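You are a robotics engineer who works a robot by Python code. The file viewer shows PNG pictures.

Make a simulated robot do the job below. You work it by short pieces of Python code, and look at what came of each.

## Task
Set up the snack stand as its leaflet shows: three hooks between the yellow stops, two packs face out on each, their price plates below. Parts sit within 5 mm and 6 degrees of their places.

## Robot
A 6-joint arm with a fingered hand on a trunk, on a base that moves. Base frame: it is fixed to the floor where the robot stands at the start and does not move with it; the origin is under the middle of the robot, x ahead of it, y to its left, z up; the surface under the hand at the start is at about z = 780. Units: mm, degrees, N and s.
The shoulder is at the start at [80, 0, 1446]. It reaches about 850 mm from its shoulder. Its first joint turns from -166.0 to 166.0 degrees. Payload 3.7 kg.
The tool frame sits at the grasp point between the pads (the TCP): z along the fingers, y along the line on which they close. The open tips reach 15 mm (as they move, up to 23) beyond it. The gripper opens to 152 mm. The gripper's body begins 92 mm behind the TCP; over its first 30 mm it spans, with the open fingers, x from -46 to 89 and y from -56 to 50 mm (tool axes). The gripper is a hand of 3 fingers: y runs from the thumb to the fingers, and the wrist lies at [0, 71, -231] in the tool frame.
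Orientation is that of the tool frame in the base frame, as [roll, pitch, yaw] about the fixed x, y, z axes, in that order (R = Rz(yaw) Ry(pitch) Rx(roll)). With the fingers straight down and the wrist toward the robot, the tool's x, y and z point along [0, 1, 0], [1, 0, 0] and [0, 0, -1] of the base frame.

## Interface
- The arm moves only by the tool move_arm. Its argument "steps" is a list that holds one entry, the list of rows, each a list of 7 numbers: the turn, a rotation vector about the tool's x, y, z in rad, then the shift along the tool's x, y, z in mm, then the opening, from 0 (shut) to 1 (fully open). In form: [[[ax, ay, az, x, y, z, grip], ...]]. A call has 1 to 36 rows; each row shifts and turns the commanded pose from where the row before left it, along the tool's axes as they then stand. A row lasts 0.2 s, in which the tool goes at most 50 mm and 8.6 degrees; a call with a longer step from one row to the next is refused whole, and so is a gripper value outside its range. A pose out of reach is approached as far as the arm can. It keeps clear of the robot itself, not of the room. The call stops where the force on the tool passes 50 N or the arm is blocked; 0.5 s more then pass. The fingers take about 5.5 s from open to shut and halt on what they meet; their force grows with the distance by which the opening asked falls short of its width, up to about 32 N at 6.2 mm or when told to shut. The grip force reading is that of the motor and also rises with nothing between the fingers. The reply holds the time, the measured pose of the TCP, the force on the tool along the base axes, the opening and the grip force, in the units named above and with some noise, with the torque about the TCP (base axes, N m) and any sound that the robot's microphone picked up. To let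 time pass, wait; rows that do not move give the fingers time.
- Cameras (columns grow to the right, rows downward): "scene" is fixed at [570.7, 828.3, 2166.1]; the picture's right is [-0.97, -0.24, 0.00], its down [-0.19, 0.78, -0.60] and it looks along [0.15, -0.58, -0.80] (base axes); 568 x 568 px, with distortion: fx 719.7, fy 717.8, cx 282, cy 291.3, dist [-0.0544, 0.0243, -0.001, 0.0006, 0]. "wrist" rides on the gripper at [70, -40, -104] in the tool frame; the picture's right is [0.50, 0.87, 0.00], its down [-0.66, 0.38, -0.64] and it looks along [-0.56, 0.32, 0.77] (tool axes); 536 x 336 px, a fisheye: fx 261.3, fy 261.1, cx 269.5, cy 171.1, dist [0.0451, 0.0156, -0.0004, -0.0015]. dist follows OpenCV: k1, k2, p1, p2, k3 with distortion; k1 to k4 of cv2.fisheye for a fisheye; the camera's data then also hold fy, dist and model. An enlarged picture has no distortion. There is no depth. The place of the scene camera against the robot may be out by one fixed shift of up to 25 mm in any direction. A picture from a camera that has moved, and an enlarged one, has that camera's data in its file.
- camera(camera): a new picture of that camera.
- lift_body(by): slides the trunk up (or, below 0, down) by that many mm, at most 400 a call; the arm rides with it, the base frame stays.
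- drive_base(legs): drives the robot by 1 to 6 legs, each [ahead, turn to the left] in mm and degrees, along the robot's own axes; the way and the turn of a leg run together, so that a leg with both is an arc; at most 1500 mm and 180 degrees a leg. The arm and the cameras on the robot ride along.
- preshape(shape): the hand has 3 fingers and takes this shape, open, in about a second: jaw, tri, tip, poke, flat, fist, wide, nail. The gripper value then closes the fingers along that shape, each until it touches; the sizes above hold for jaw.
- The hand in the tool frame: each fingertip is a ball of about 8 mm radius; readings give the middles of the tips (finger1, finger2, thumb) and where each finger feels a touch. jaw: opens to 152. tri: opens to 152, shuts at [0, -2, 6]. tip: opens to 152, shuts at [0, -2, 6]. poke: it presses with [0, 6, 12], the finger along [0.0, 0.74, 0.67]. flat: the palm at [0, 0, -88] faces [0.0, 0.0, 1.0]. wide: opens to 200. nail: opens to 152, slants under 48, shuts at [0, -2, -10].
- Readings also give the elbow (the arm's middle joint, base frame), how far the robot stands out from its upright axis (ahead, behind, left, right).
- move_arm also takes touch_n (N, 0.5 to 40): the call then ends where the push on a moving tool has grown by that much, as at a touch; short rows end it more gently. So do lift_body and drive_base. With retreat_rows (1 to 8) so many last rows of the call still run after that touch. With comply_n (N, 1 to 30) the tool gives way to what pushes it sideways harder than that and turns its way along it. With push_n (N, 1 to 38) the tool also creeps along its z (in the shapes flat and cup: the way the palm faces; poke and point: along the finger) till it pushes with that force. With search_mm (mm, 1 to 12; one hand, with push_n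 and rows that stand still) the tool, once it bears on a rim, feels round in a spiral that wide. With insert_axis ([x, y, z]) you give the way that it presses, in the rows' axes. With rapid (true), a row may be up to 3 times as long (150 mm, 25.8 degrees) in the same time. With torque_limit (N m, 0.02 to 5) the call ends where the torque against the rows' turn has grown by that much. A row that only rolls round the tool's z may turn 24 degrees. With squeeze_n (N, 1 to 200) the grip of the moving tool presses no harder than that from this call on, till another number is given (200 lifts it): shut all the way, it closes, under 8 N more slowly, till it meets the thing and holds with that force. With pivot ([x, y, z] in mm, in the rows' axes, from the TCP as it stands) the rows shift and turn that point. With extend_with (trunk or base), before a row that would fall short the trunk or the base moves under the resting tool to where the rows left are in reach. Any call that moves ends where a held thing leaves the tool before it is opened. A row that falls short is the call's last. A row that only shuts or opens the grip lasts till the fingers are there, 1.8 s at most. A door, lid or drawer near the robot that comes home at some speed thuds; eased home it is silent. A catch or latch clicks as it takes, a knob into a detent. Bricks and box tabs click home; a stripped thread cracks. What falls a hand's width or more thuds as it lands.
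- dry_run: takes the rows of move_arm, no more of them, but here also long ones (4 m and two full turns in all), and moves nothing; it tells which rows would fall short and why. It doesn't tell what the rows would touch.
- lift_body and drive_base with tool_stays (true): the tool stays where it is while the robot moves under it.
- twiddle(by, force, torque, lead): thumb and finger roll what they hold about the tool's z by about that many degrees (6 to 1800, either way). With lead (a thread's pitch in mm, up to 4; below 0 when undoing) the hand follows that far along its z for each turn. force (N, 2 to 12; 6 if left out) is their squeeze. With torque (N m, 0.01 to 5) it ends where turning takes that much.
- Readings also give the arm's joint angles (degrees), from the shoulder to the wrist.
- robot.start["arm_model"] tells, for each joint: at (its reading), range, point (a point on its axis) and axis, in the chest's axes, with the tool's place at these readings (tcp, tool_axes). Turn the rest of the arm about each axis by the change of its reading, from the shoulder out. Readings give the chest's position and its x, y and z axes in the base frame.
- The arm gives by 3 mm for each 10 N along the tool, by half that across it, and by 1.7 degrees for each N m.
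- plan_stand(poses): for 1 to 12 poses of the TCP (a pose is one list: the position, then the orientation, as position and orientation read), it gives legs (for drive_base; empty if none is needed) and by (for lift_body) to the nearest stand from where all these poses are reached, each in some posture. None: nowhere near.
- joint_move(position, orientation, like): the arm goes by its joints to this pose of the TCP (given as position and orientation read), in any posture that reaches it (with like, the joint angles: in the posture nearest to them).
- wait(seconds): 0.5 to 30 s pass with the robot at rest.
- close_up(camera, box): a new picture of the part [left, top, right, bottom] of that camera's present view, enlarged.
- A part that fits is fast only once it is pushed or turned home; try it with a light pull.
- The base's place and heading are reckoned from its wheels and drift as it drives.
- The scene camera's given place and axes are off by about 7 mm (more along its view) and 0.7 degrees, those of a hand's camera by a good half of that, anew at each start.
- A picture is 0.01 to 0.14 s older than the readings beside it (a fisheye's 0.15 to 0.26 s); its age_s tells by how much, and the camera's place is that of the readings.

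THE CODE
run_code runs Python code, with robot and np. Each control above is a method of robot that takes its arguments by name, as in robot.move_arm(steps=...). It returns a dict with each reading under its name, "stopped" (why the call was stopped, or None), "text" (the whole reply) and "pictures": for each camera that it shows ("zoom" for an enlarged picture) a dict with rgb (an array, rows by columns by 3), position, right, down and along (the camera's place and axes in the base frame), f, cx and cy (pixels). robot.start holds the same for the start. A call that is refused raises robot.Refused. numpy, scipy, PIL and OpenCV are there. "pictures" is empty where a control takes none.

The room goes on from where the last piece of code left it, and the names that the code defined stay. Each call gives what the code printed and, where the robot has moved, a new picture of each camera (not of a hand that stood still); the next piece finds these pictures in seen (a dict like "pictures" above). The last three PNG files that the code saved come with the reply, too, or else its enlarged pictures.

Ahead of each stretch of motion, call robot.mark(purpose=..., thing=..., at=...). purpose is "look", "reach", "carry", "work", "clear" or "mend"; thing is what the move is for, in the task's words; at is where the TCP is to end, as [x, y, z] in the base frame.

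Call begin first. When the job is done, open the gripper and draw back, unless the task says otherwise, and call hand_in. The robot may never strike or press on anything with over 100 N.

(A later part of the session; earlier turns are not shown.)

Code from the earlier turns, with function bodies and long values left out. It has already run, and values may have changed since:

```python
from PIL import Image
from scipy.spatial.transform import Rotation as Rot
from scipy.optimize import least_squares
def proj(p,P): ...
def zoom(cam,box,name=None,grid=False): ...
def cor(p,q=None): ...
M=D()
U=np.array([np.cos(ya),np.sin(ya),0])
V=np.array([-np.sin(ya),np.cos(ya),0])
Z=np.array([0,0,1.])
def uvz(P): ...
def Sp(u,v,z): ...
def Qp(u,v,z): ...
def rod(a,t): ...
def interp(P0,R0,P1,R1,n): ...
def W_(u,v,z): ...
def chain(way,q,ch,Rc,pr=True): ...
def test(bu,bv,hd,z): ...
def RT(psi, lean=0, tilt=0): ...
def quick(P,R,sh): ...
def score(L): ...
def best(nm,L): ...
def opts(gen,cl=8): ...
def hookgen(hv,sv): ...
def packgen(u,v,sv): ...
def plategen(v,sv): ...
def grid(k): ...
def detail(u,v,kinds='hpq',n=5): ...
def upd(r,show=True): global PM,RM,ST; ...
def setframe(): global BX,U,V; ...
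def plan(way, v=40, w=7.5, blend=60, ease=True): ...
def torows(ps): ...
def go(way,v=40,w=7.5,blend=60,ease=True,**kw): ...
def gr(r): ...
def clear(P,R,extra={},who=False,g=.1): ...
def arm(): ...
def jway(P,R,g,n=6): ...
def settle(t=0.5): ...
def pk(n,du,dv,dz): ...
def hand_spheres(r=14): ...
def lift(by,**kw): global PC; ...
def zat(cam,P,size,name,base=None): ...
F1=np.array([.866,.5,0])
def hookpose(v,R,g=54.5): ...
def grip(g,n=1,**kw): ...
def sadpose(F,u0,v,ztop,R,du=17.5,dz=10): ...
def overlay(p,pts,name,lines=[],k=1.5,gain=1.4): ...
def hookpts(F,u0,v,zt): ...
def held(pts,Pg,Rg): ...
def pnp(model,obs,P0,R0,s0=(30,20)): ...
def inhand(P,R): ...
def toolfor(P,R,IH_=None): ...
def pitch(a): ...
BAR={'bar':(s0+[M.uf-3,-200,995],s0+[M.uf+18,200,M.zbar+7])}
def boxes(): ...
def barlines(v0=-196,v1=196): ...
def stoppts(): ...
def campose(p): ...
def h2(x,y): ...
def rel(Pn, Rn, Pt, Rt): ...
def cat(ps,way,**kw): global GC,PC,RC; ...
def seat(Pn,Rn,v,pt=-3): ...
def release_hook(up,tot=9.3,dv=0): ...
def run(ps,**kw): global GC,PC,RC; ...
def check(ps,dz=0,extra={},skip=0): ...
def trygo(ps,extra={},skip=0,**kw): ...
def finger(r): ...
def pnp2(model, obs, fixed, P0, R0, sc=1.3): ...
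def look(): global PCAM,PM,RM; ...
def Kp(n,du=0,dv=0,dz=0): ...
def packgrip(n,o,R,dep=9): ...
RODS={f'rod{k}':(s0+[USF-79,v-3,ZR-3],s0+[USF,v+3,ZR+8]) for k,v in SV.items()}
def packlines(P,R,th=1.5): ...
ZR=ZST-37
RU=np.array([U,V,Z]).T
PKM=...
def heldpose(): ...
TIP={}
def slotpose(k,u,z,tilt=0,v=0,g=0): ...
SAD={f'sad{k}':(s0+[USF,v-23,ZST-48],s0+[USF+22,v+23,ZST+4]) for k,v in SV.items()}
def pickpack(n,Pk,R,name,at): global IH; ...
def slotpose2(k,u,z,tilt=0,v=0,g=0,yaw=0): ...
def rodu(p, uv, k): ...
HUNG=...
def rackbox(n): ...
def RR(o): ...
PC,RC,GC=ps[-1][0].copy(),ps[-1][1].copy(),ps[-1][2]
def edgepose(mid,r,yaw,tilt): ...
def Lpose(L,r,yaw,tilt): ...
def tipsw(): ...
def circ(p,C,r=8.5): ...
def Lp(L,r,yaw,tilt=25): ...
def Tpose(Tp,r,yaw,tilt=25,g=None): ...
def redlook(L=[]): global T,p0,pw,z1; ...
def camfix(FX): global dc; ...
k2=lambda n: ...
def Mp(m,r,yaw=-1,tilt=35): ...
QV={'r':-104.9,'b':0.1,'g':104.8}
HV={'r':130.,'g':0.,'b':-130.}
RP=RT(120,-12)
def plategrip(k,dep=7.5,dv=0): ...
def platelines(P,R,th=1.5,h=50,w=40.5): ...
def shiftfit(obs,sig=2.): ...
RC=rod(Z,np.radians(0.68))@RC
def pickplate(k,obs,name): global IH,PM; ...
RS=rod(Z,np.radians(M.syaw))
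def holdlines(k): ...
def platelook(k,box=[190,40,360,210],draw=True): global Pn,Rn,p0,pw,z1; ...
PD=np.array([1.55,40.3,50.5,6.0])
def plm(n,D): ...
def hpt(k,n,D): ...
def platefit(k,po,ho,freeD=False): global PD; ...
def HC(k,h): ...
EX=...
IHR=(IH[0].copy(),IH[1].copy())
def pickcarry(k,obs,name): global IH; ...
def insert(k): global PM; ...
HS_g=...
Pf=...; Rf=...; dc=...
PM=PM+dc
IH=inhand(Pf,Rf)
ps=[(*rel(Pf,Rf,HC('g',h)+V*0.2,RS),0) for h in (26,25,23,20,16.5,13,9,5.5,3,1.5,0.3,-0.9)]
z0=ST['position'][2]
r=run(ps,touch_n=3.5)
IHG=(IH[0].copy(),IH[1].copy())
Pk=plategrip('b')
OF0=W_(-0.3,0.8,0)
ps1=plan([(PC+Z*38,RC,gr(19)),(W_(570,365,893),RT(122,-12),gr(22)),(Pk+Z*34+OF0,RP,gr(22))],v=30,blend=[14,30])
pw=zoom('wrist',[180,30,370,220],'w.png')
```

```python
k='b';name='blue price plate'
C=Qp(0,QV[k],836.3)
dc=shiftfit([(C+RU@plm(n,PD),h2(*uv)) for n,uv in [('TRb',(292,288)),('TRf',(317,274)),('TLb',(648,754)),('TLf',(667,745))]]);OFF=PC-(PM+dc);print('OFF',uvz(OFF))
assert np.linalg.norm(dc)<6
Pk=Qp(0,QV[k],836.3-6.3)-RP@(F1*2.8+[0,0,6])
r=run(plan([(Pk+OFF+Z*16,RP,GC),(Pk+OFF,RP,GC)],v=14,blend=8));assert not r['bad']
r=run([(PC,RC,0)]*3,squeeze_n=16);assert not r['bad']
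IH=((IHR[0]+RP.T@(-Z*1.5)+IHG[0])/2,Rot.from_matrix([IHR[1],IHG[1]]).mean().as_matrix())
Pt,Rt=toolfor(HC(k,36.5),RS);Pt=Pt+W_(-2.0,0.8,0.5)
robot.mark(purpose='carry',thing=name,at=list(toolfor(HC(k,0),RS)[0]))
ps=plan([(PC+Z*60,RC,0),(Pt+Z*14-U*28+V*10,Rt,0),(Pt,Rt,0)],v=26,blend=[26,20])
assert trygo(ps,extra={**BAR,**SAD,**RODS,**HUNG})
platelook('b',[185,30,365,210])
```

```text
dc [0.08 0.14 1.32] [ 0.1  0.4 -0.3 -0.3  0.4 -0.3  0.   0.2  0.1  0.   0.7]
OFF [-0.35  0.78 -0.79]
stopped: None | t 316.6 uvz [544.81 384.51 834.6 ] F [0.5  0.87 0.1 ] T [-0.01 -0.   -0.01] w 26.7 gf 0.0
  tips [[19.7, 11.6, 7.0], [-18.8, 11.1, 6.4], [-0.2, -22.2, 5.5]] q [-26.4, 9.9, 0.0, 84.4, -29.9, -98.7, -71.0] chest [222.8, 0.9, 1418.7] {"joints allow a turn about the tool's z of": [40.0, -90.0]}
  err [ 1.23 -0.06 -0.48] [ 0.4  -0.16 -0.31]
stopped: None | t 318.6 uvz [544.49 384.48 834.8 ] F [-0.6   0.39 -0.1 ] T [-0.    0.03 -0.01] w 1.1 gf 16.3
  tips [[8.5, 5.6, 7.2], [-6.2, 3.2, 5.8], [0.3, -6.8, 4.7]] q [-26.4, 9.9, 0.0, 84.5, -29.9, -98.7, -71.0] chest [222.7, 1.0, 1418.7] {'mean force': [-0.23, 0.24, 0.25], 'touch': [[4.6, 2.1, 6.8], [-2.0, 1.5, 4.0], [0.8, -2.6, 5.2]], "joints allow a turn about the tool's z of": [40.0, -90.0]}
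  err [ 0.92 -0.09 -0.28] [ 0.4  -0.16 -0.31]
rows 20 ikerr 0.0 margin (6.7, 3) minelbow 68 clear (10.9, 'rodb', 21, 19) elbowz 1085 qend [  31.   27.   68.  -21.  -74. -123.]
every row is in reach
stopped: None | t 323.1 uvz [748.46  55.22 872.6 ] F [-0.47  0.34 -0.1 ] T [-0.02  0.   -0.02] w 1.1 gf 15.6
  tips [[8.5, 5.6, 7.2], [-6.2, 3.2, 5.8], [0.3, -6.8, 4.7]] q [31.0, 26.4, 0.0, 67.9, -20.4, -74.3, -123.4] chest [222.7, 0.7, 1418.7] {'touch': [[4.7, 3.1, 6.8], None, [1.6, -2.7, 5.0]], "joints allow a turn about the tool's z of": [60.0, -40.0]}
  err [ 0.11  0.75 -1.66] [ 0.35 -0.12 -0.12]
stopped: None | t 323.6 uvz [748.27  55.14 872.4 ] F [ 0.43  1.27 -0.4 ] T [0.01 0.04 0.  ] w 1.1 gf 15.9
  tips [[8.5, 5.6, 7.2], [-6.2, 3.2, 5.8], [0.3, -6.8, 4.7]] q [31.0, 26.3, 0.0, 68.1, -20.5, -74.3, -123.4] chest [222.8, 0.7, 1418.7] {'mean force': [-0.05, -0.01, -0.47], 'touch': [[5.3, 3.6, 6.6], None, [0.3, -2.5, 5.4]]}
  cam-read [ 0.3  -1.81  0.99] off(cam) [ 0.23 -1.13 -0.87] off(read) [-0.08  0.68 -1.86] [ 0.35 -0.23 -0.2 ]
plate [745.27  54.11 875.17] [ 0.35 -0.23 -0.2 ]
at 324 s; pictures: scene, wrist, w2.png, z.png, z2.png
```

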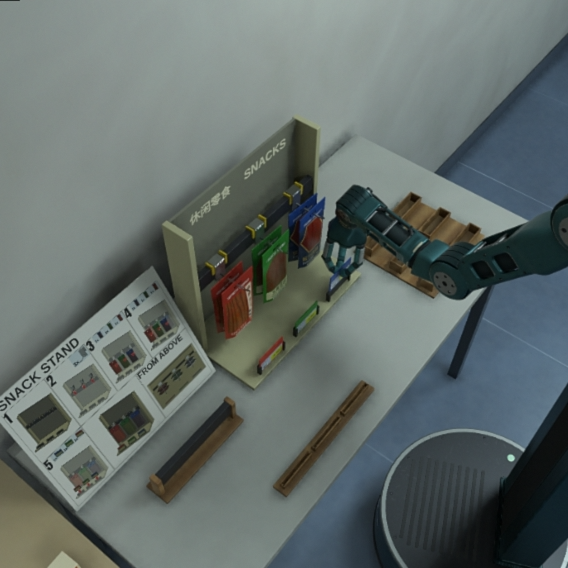

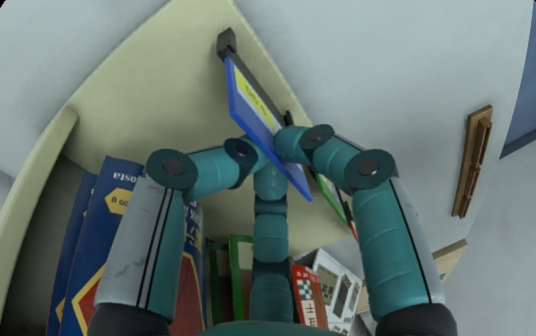

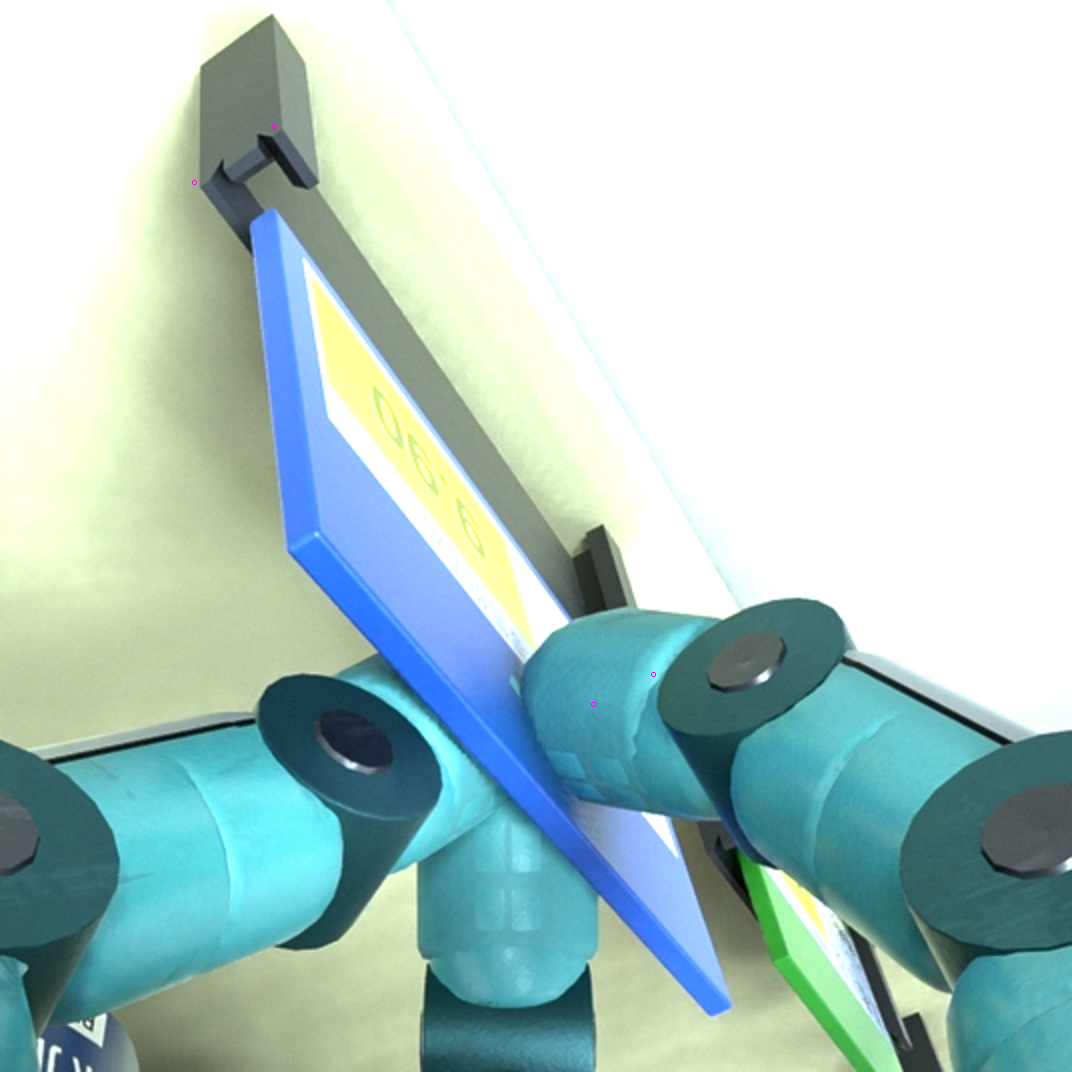

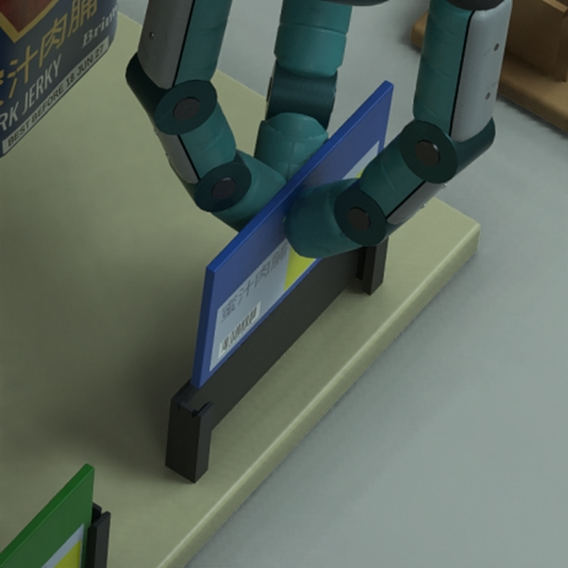

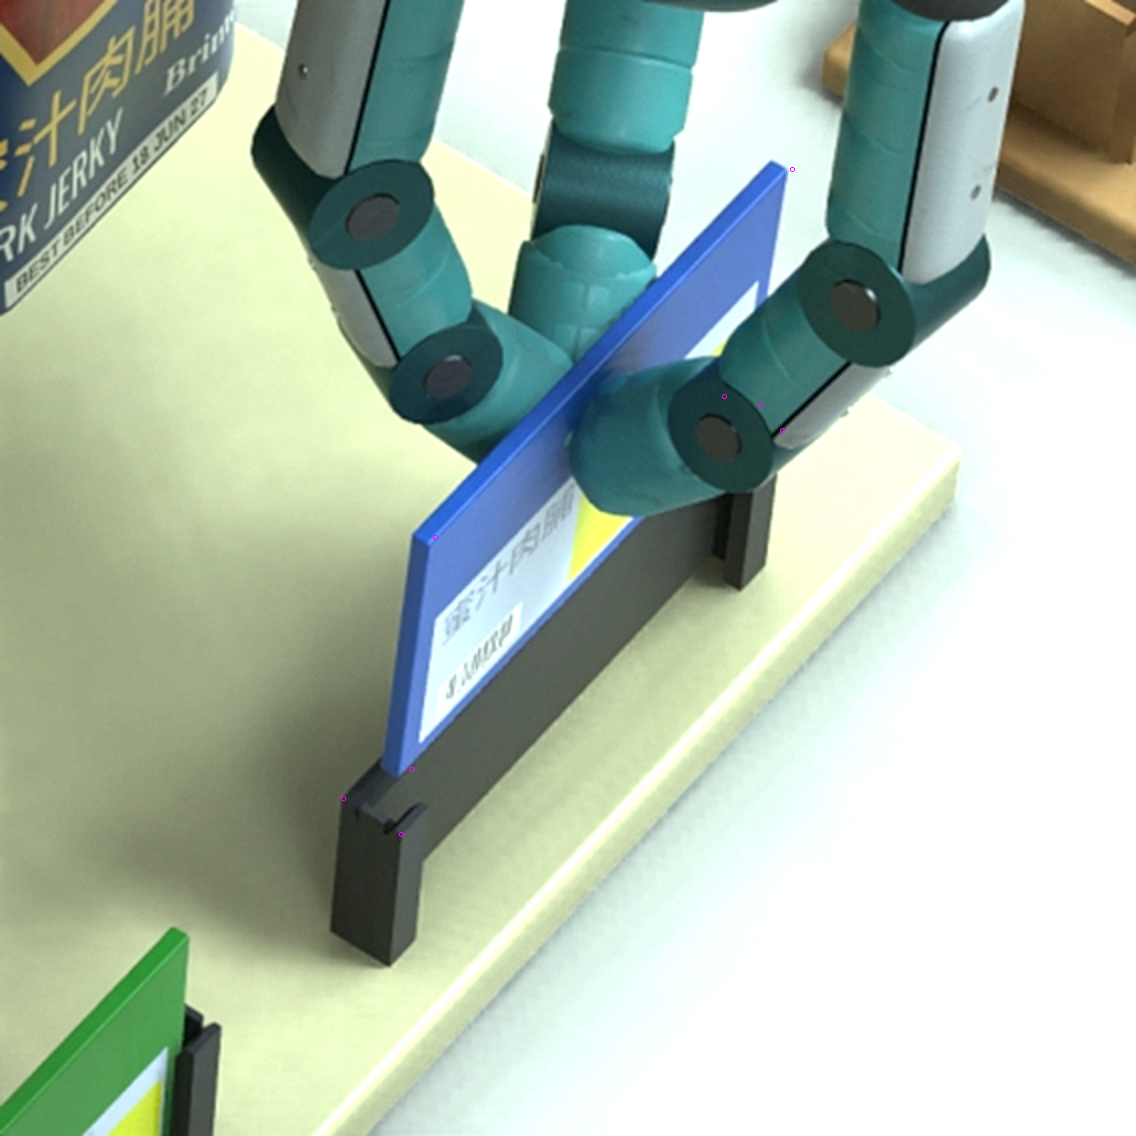

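```python
HS_b=[('s','TLb',(343,798)),('s','TLf',(402,835)),('s','BLf',(389,968)),('s','BLb',(330,931)),('s','BRf',(767,562)),('s','Brf',(740,591)),('s','Blf',(417,937))]
Pf,Rf,dc=platefit('b',[('w','TRb',(287,551)),('w','TRf',(318,532)),('w','BRb',(250,223)),('w','BRf',(274,207)),('w','TLb',(710,1017)),('w','TLf',(733,1008)),('s','TLb',(413,533)),('s','TLf',(431,544)),('s','BLb',(382,766)),('s','BLf',(400,777)),('s','TRb',(771,159)),('s','TRf',(788,169))],
 [('w','TRb',(200,188)),('w','TRf',(281,130)),('w','Trf',(319,184)),('w','Blf',(603,523)),('w','BRb',(200,66)),('w','BRf',(273,13))]+HS_b)
e=uvz(Pf-Rf[:,2]*PD[2]-Sp((M.uh0+M.uh1)/2,HV['b'],M.zb))
assert abs(e[0])<2.5 and abs(e[1])<2.5
insert('b')
platelook('b',[190,50,370,230])
```

```text
res [-0.2  0.2  0.1  0.1  0.  -0.2 -0.3 -0.3  0.5  0.2  0.  -0.2  0.  -0.4 -0.3 -0.4 -0.1  0.7 -0.7  0.5  0.3 -0.3  0.3 -0.   0.5 -0.3  0.2  0.6 -0.9 -0.4 -0.3 -0.   0.8 -0.2 -0.6  0.6  0.3 -0.9  0.2 -1.4  0.3 -0.6  0.9 -0.  -0.9  1.6  0.5  0.1 -0.9
  1.3] 
cam [ 0.57 -0.24 -1.35] sc [-0.07  0.18 -0.15] D [ 1.4  40.72 52.49  5.89]
bottom centre - holder floor centre [ 0.37 -0.37 35.14] rot [-0.37 -1.88 -0.15]
stopped: None | t 326.6 uvz [750.48  55.33 838.5 ] F [-0.66  1.02  3.1 ] T [ 0.02 -0.   -0.02] w 1.1 gf 15.6
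  tips [[8.5, 5.6, 7.2], [-6.2, 3.2, 5.8], [0.3, -6.8, 4.7]] q [31.0, 29.5, 0.0, 55.0, -21.5, -66.7, -120.3] chest [222.3, 1.1, 1418.7] {'touch': [[5.0, 2.3, 6.2], None, [1.1, -4.3, 7.1]], "joints allow a turn about the tool's z of": [40.0, -40.0]}
  err [0.85 0.81 0.37] [ 0.11 -0.2  -0.41]
went down 33.89999999999998 of 35.114850762246306
stopped: None | t 327.1 uvz [750.48  55.33 838.6 ] F [-0.19  0.68  1.8 ] T [0.01 0.03 0.01] w 1.1 gf 15.6
  tips [[8.5, 5.6, 7.2], [-6.2, 3.2, 5.8], [0.3, -6.8, 4.7]] q [31.0, 29.5, 0.0, 55.0, -21.5, -66.7, -120.3] chest [222.3, 1.1, 1418.7] {'mean force': [-0.5, 1.02, 2.51], 'touch': [[4.7, 2.6, 7.3], None, [1.0, -3.0, 6.7]]}
  cam-read [-1.2  -2.7  -0.55] off(cam) [-0.36 -1.89 -0.08] off(read) [0.85 0.81 0.47] [ 0.18 -0.26 -0.38]
plate [746.03  53.4  839.93] [ 0.55  1.61 -0.23]
at 327 s; pictures: scene, wrist, w2.png, z.png, z2.png
```

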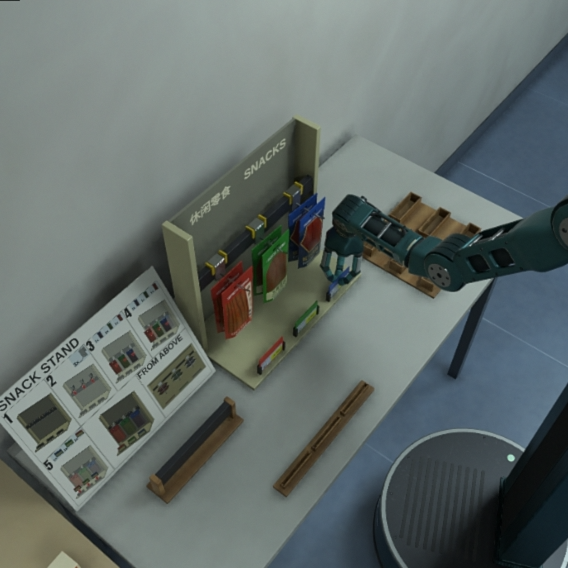

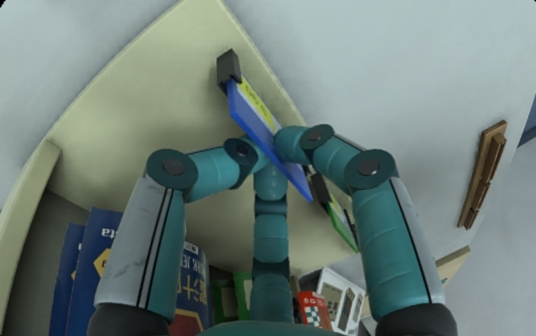

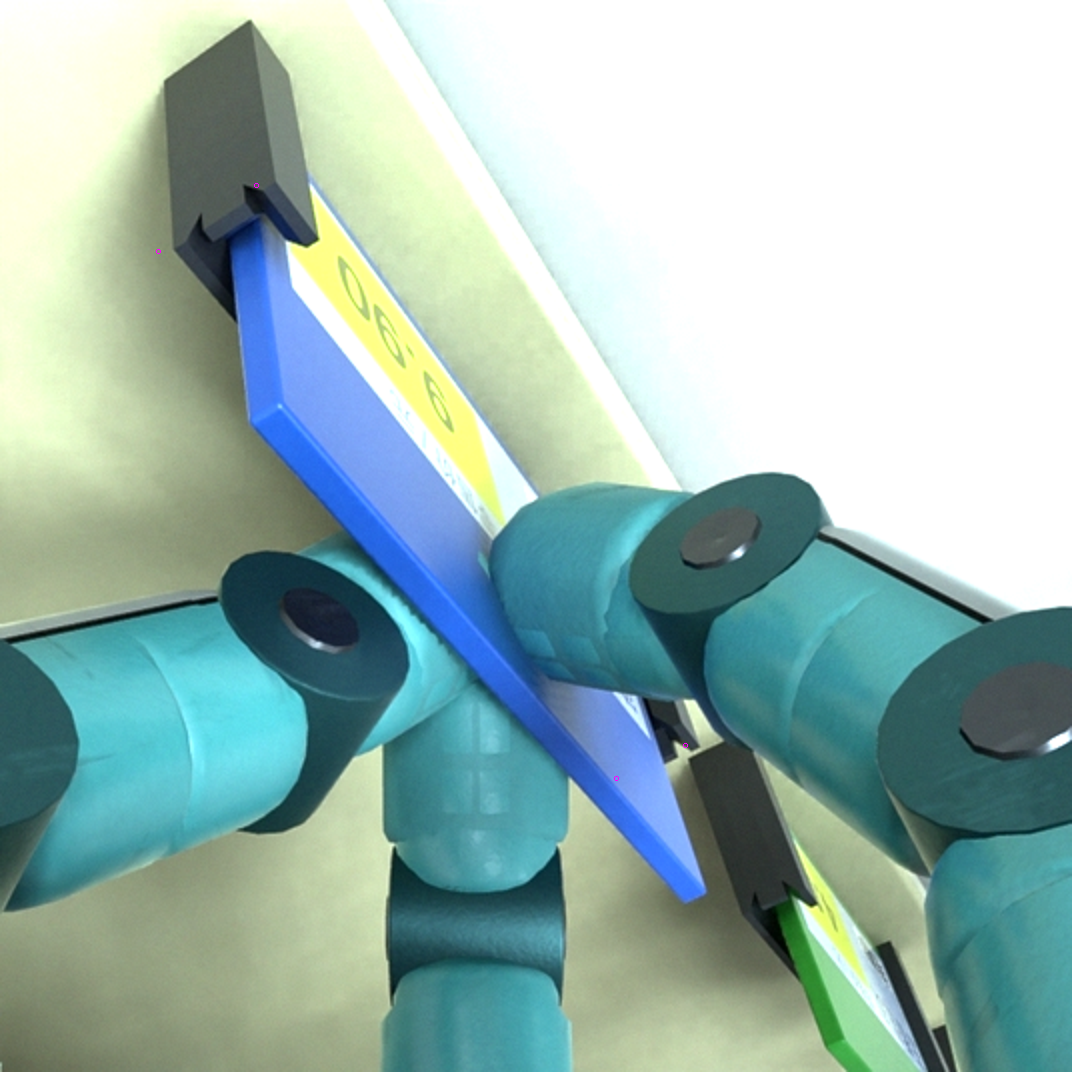

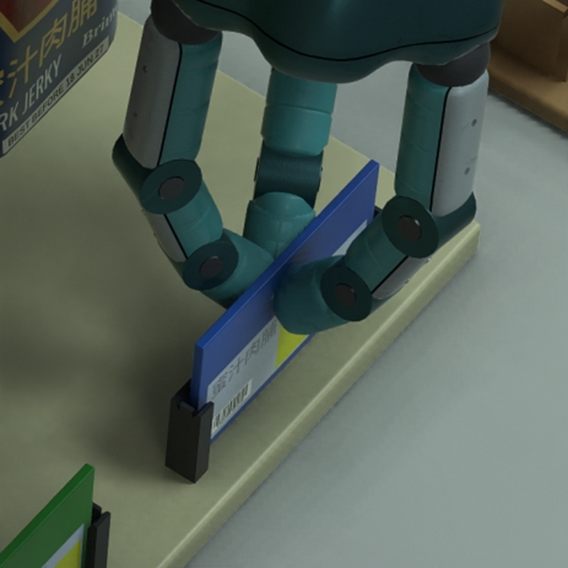

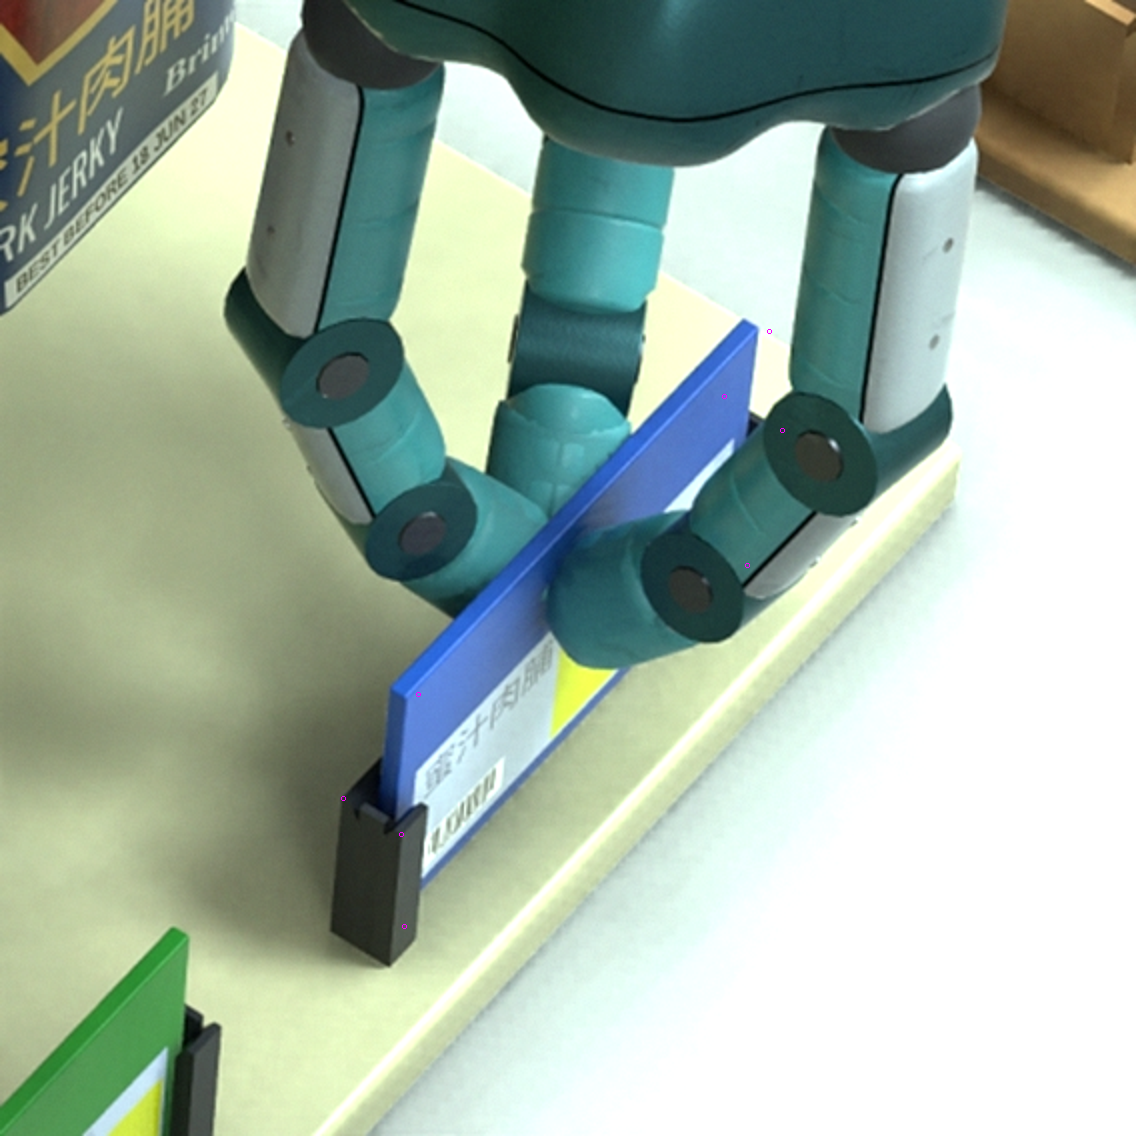

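```python
PE=W_(610,50,985)
robot.mark(purpose='clear',thing='blue price plate',at=list(PE))
grip(gr(15.5))
EX['pb']=(np.array([742,140,782.]),np.array([752,230,840.]))
ps1=plan([(PC+Z*40,RC,gr(19)),(W_(690,53,915),RT(120,-10,8),gr(30)),(PE,RT(120,-5,25),gr(62))],v=26,blend=[14,30])
assert trygo(ps1,extra=EX)
p0=look()
Zs={}
for k in 'rgb':
    z=zat('scene',TIP[k]+U*48-Z*50,100,'z.png');Zs[k]=z;v=uvz(TIP[k])[1]
    overlay(z,[],f'f{k}.png',packlines(W_(861.7,v,ZR+13.2),RU,1)+packlines(W_(837.7,v,ZR+13.2),RU,1),k=2,gain=1.6)
```

```text
stopped: None | t 328.4 uvz [750.3   54.49 835.7 ] F [0.67 0.72 1.2 ] T [-0.02 -0.01 -0.01] w 14.1 gf 0.0
  tips [[14.4, 8.1, 5.9], [-14.7, 7.2, 6.7], [-0.2, -15.9, 7.1]] q [31.1, 29.5, 0.0, 54.7, -21.5, -66.4, -120.3] chest [222.6, 0.9, 1418.7] {'mean force': [0.08, 0.57, 1.25], "joints allow a turn about the tool's z of": [40.0, -40.0]}
  err [ 0.67 -0.03 -2.43] [ 0.11 -0.2  -0.41]
rows 18 ikerr 0.0 margin (13.6, 17) minelbow 57 clear (7.6, 'rodb', 21, 1) elbowz 1076 qend [  32.  -12.  133.  -24.  -73. -124.]
every row is in reach
stopped: None | t 332.4 uvz [608.82  48.73 983.1 ] F [-1.16  0.16  0.6 ] T [-0.01  0.02 -0.01] w 105.9 gf 0.0
  tips [[53.3, 30.9, 6.0], [-53.1, 31.0, 6.9], [-0.1, -62.5, 6.6]] q [32.7, -12.6, 0.0, 133.6, -23.4, -72.9, -124.1] chest [222.6, 0.9, 1418.7] {"joints allow a turn about the tool's z of": [50.0, -30.0]}
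  err [-1.18 -1.27 -1.9 ] [ 0.17 -0.1  -0.17]
stopped: None | t 332.9 uvz [608.92  48.77 982.8 ] F [-0.22 -0.75  0.4 ] T [ 0.01  0.03 -0.02] w 106.5 gf 0.2
  tips [[53.9, 30.8, 5.7], [-54.6, 31.3, 6.5], [-0.1, -62.5, 6.6]] q [32.7, -12.6, 0.0, 133.5, -23.4, -72.9, -124.1] chest [222.7, 0.8, 1418.7] {'mean force': [0.05, -0.32, 0.09]}
  cam-read [ 0.5  -0.37  1.01] off(cam) [-0.58 -1.6  -1.19] off(read) [-1.08 -1.23 -2.2 ] [ 0.23  0.02 -0.01]
at 333 s; pictures: scene, wrist, fg.png, z.png, fb.png
```

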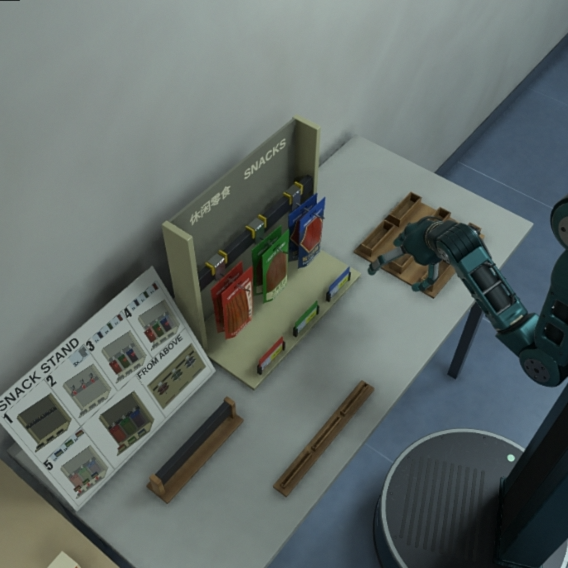

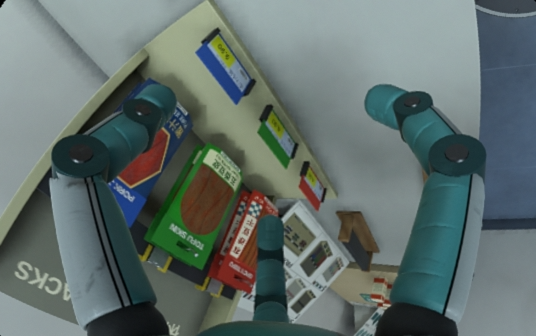

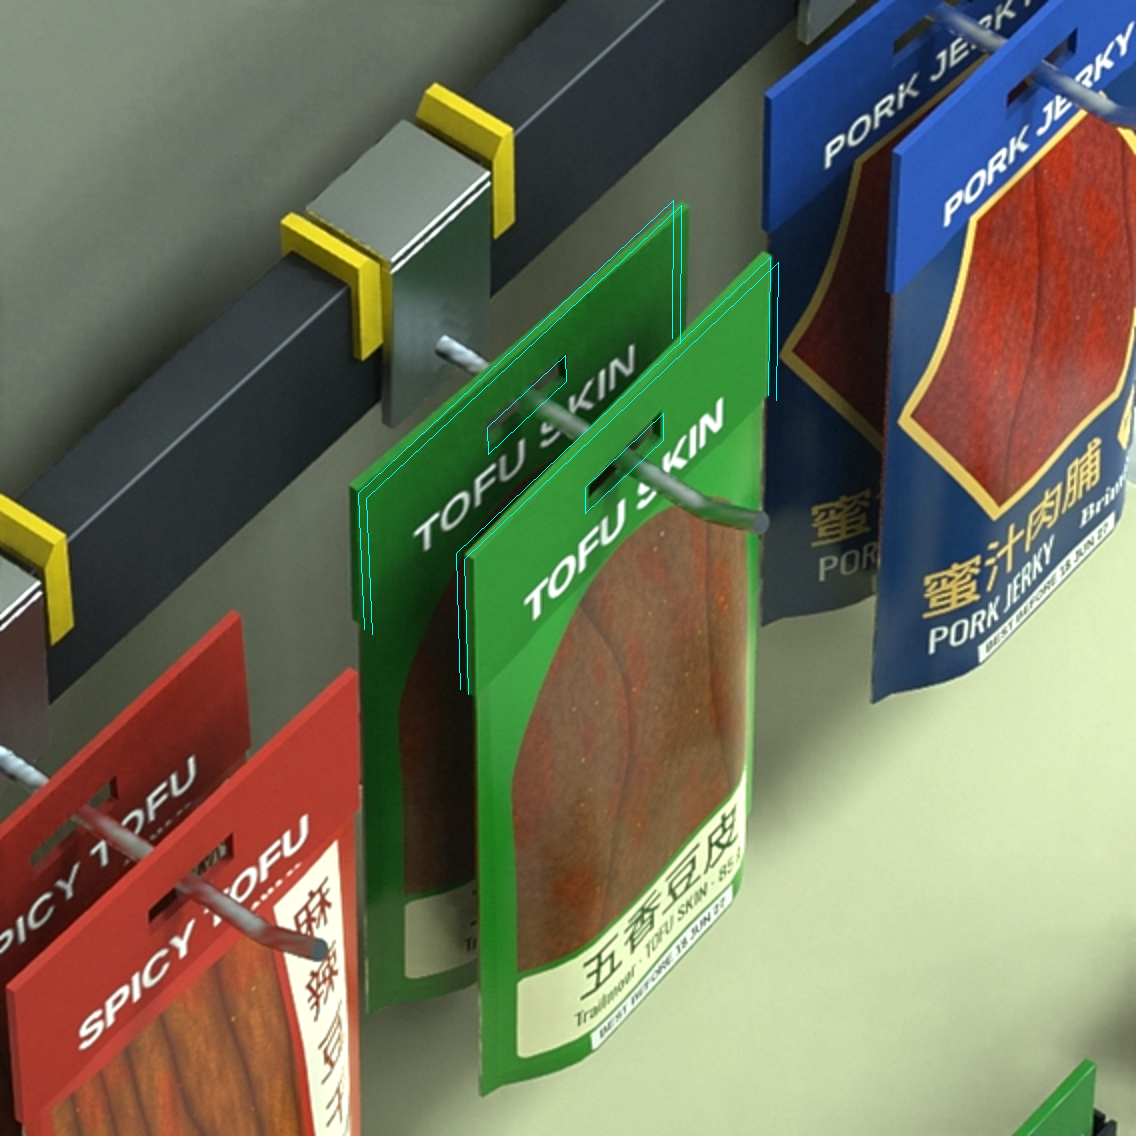

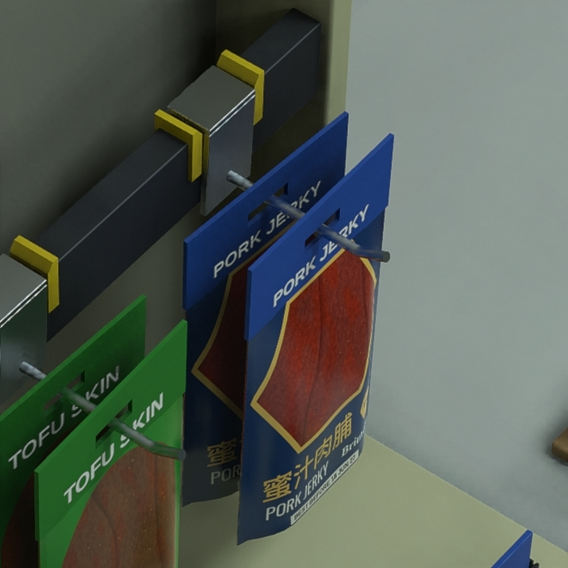

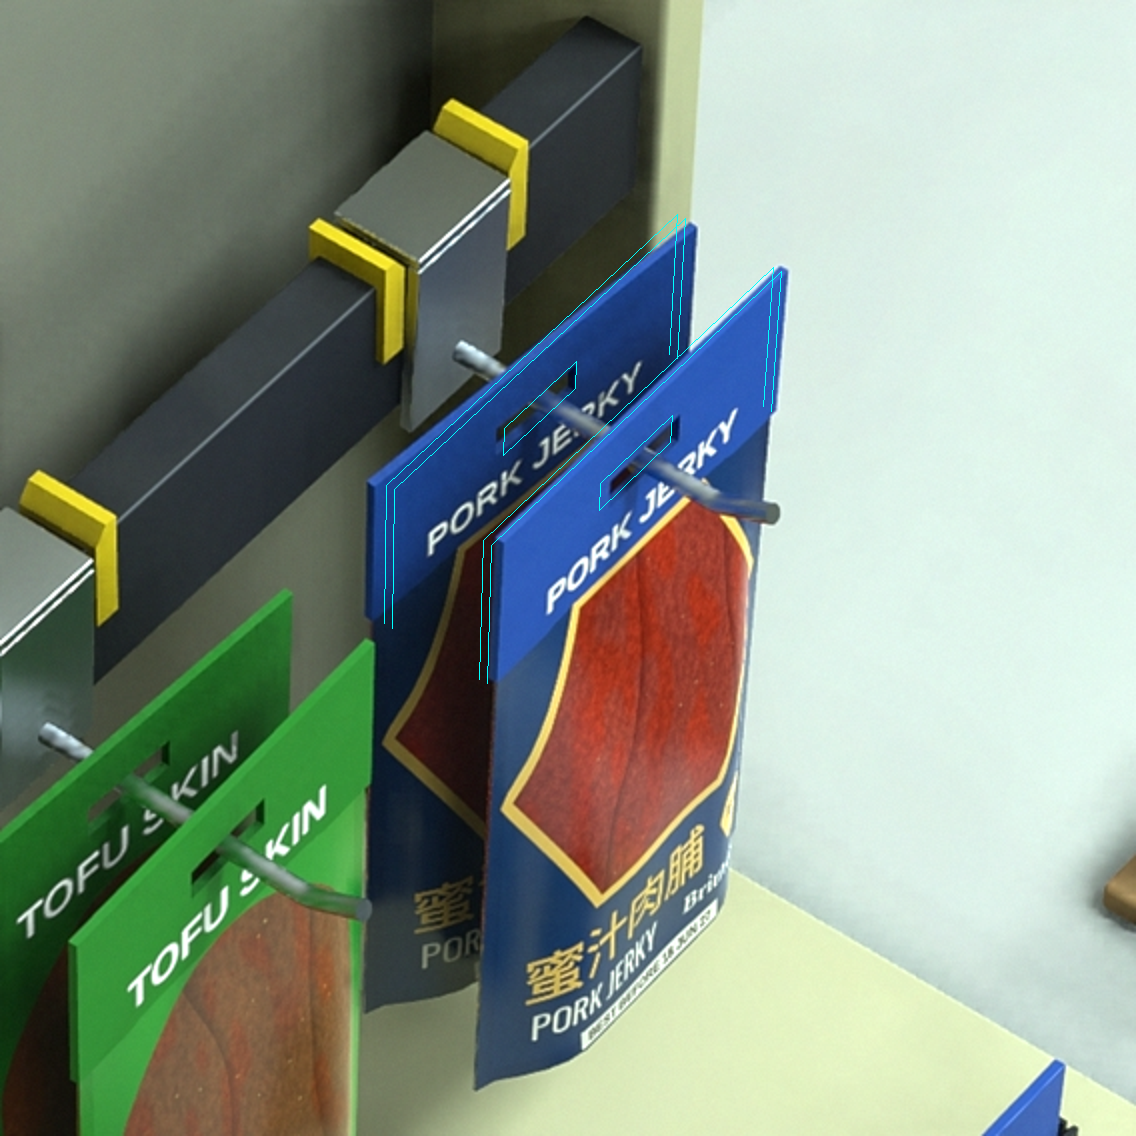

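```python
def hangfit(k,obs,u0):
    c=cor(Zs[k]);v0=uvz(TIP[k])[1]
    def pose(x):
        R=rod(Z,np.radians(x[2]))@rod(U,-x[1]/85)@RS
        return W_(x[0],v0+x[1],ZR+1.2+x[3])+R[:,2]*12,R
    def res(x):
        P,R=pose(x);return np.concatenate([proj(c,P+R@np.array(PKM[n],float))-h2(*uv) for n,uv in obs]+[[x[3]/.5]])
    s=least_squares(res,[u0,0,0,0]);print(k,'from saddle %.1f side %.1f yaw %.1f'%(881.7-s.x[0],s.x[1],s.x[2]),s.fun.round(1))
hangfit('b',[('TLb',(367,480)),('TRb',(690,222)),('sBL',(497,456)),('sTR',(574,366))],861)
hangfit('b',[('TLb',(494,540)),('TRb',(780,265)),('sBL',(610,506)),('sTR',(680,414))],837)
hangfit('g',[('TLb',(350,486)),('TRb',(681,201))],861)
hangfit('g',[('TLb',(467,556)),('TRb',(764,251))],837)
Image.open('fr.png').save('a1.png')
z=zat('scene',Sp(14.6,0,812),124,'a2.png');overlay(z,[],'a2.png',sum([platelines(HC(k,0),RS,1.4,52.5,40.7)[:1] for k in 'rgb'],[]),k=2,gain=1.6)
z=zoom('scene',[0,265,225,515]);overlay(z,[],'a3.png',[],k=2,gain=1.4)
```

```text
b from saddle 19.7 side 0.9 yaw -4.6 [ 0.   0.1 -0.5  0.5 -0.7  0.2  1.1 -0.7  0.1]
b from saddle 45.2 side -1.2 yaw 0.8 [ 0.7 -0.9 -0.   0.3 -1.1  1.7  0.1 -0.5  0.5]
g from saddle 19.5 side -0.4 yaw -2.1 [ 0.1 -0.2 -0.3  0.5  0.2]
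g from saddle 43.9 side -0.7 yaw 2.6 [-0.  0.  0. -0. -0.]
at 333 s; pictures: a1.png, a2.png, a3.png
```

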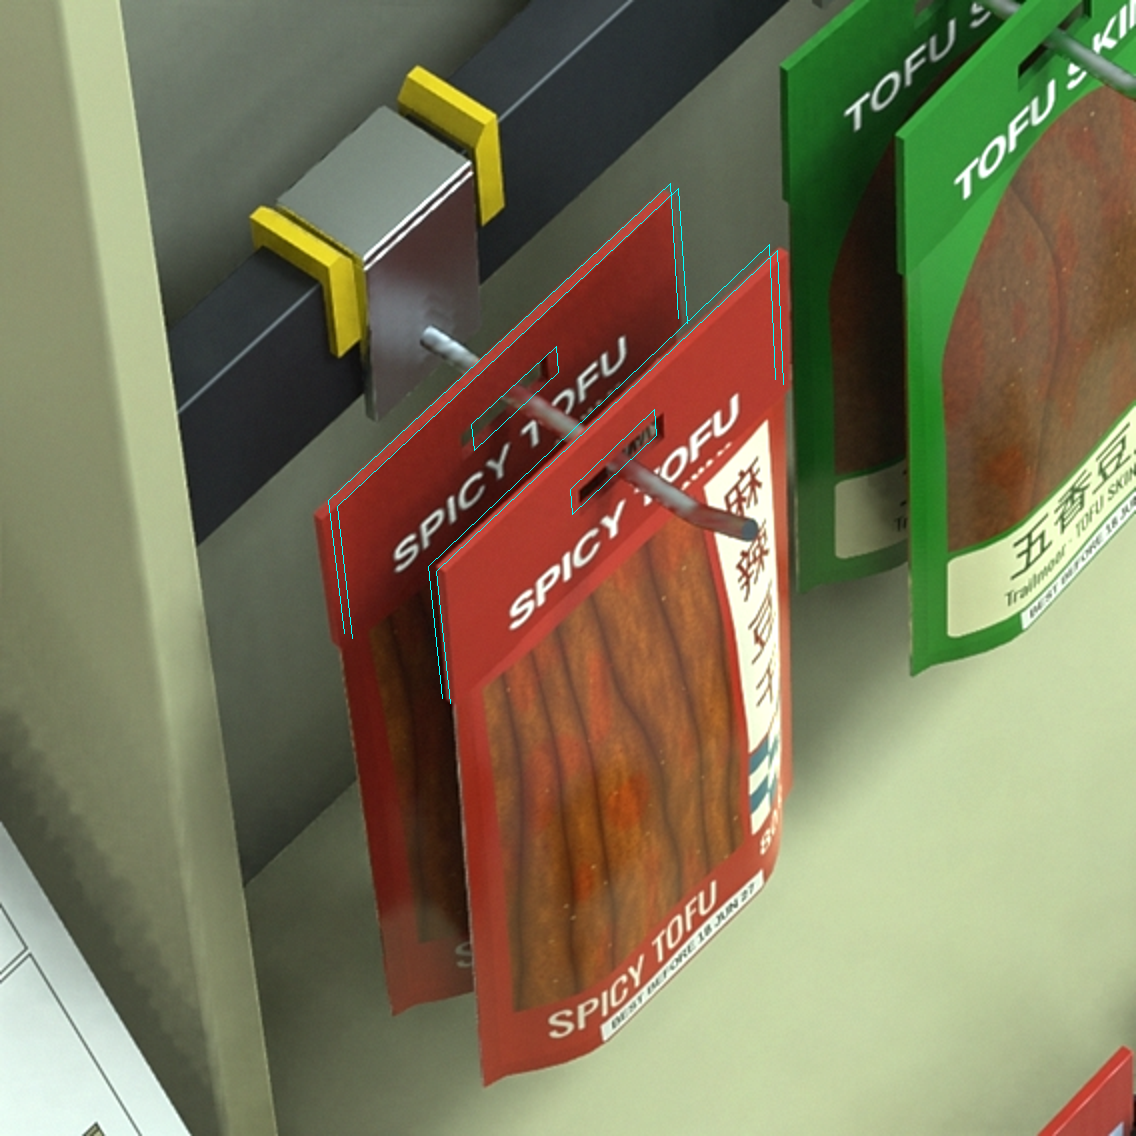

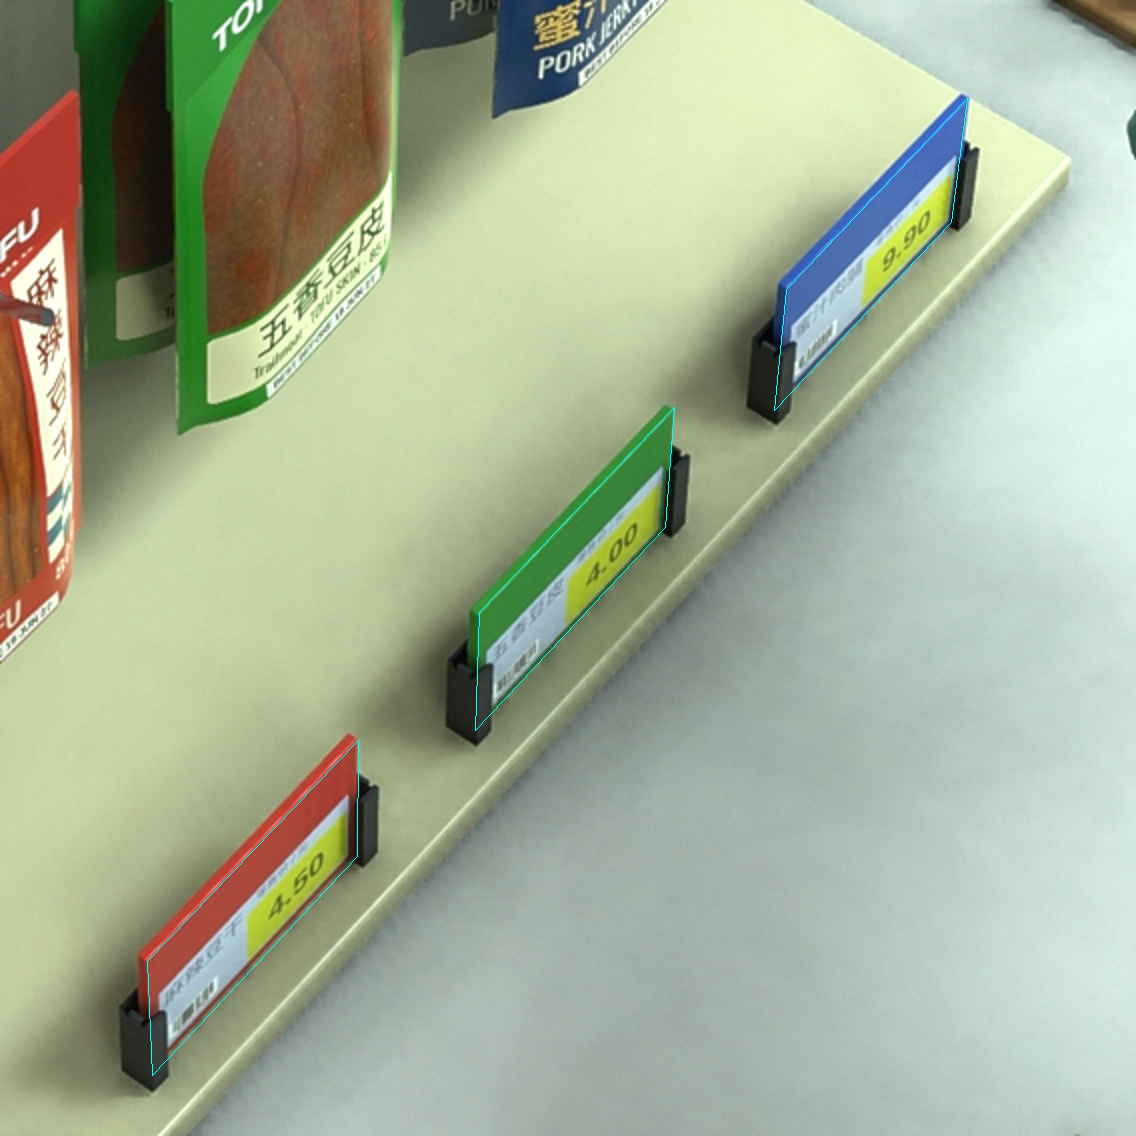

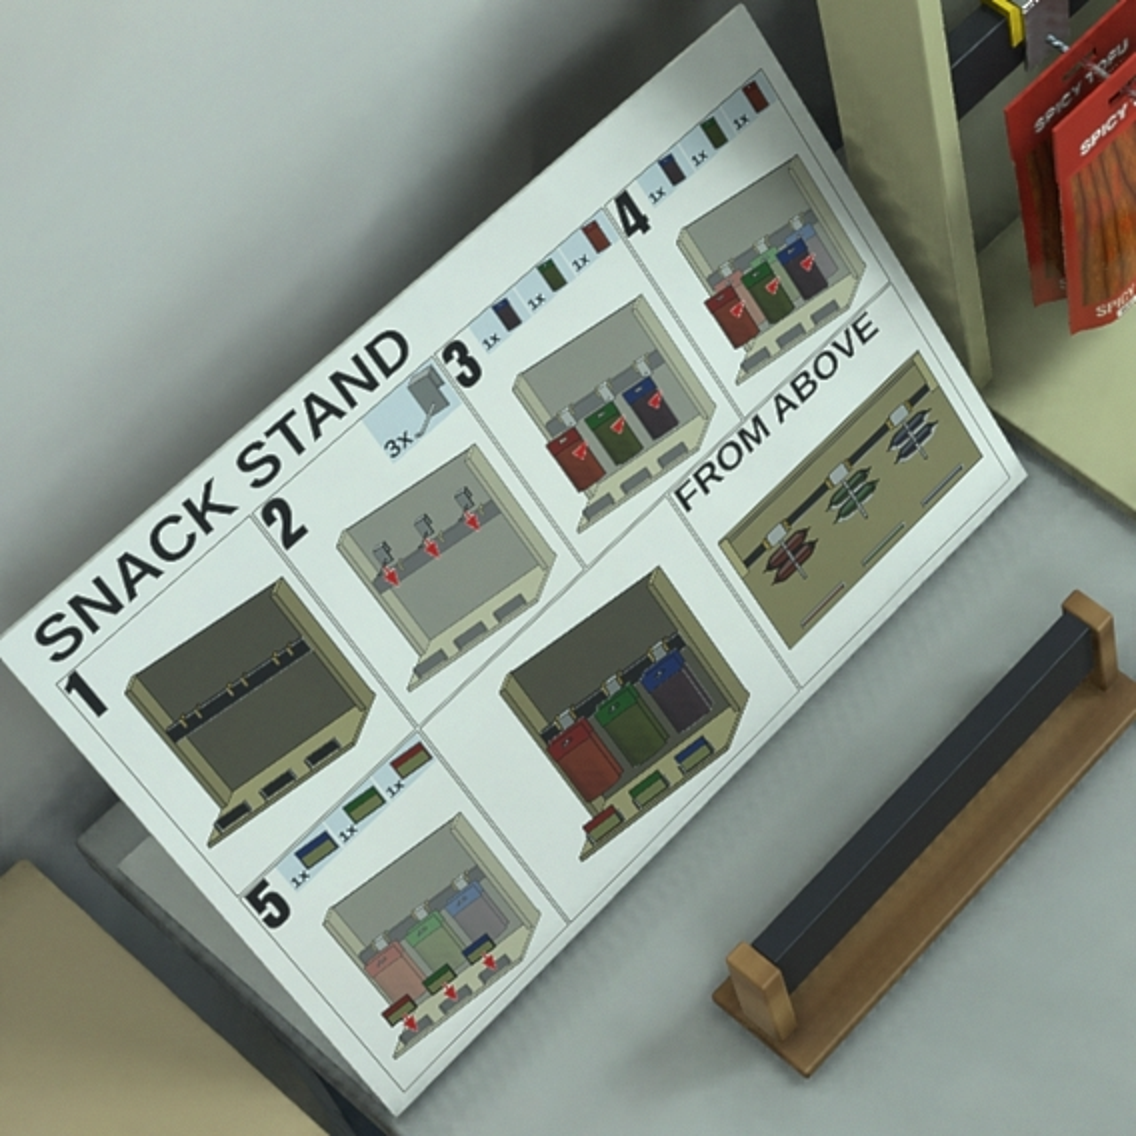

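Request:
hand_in()

```text
Handed in.
```

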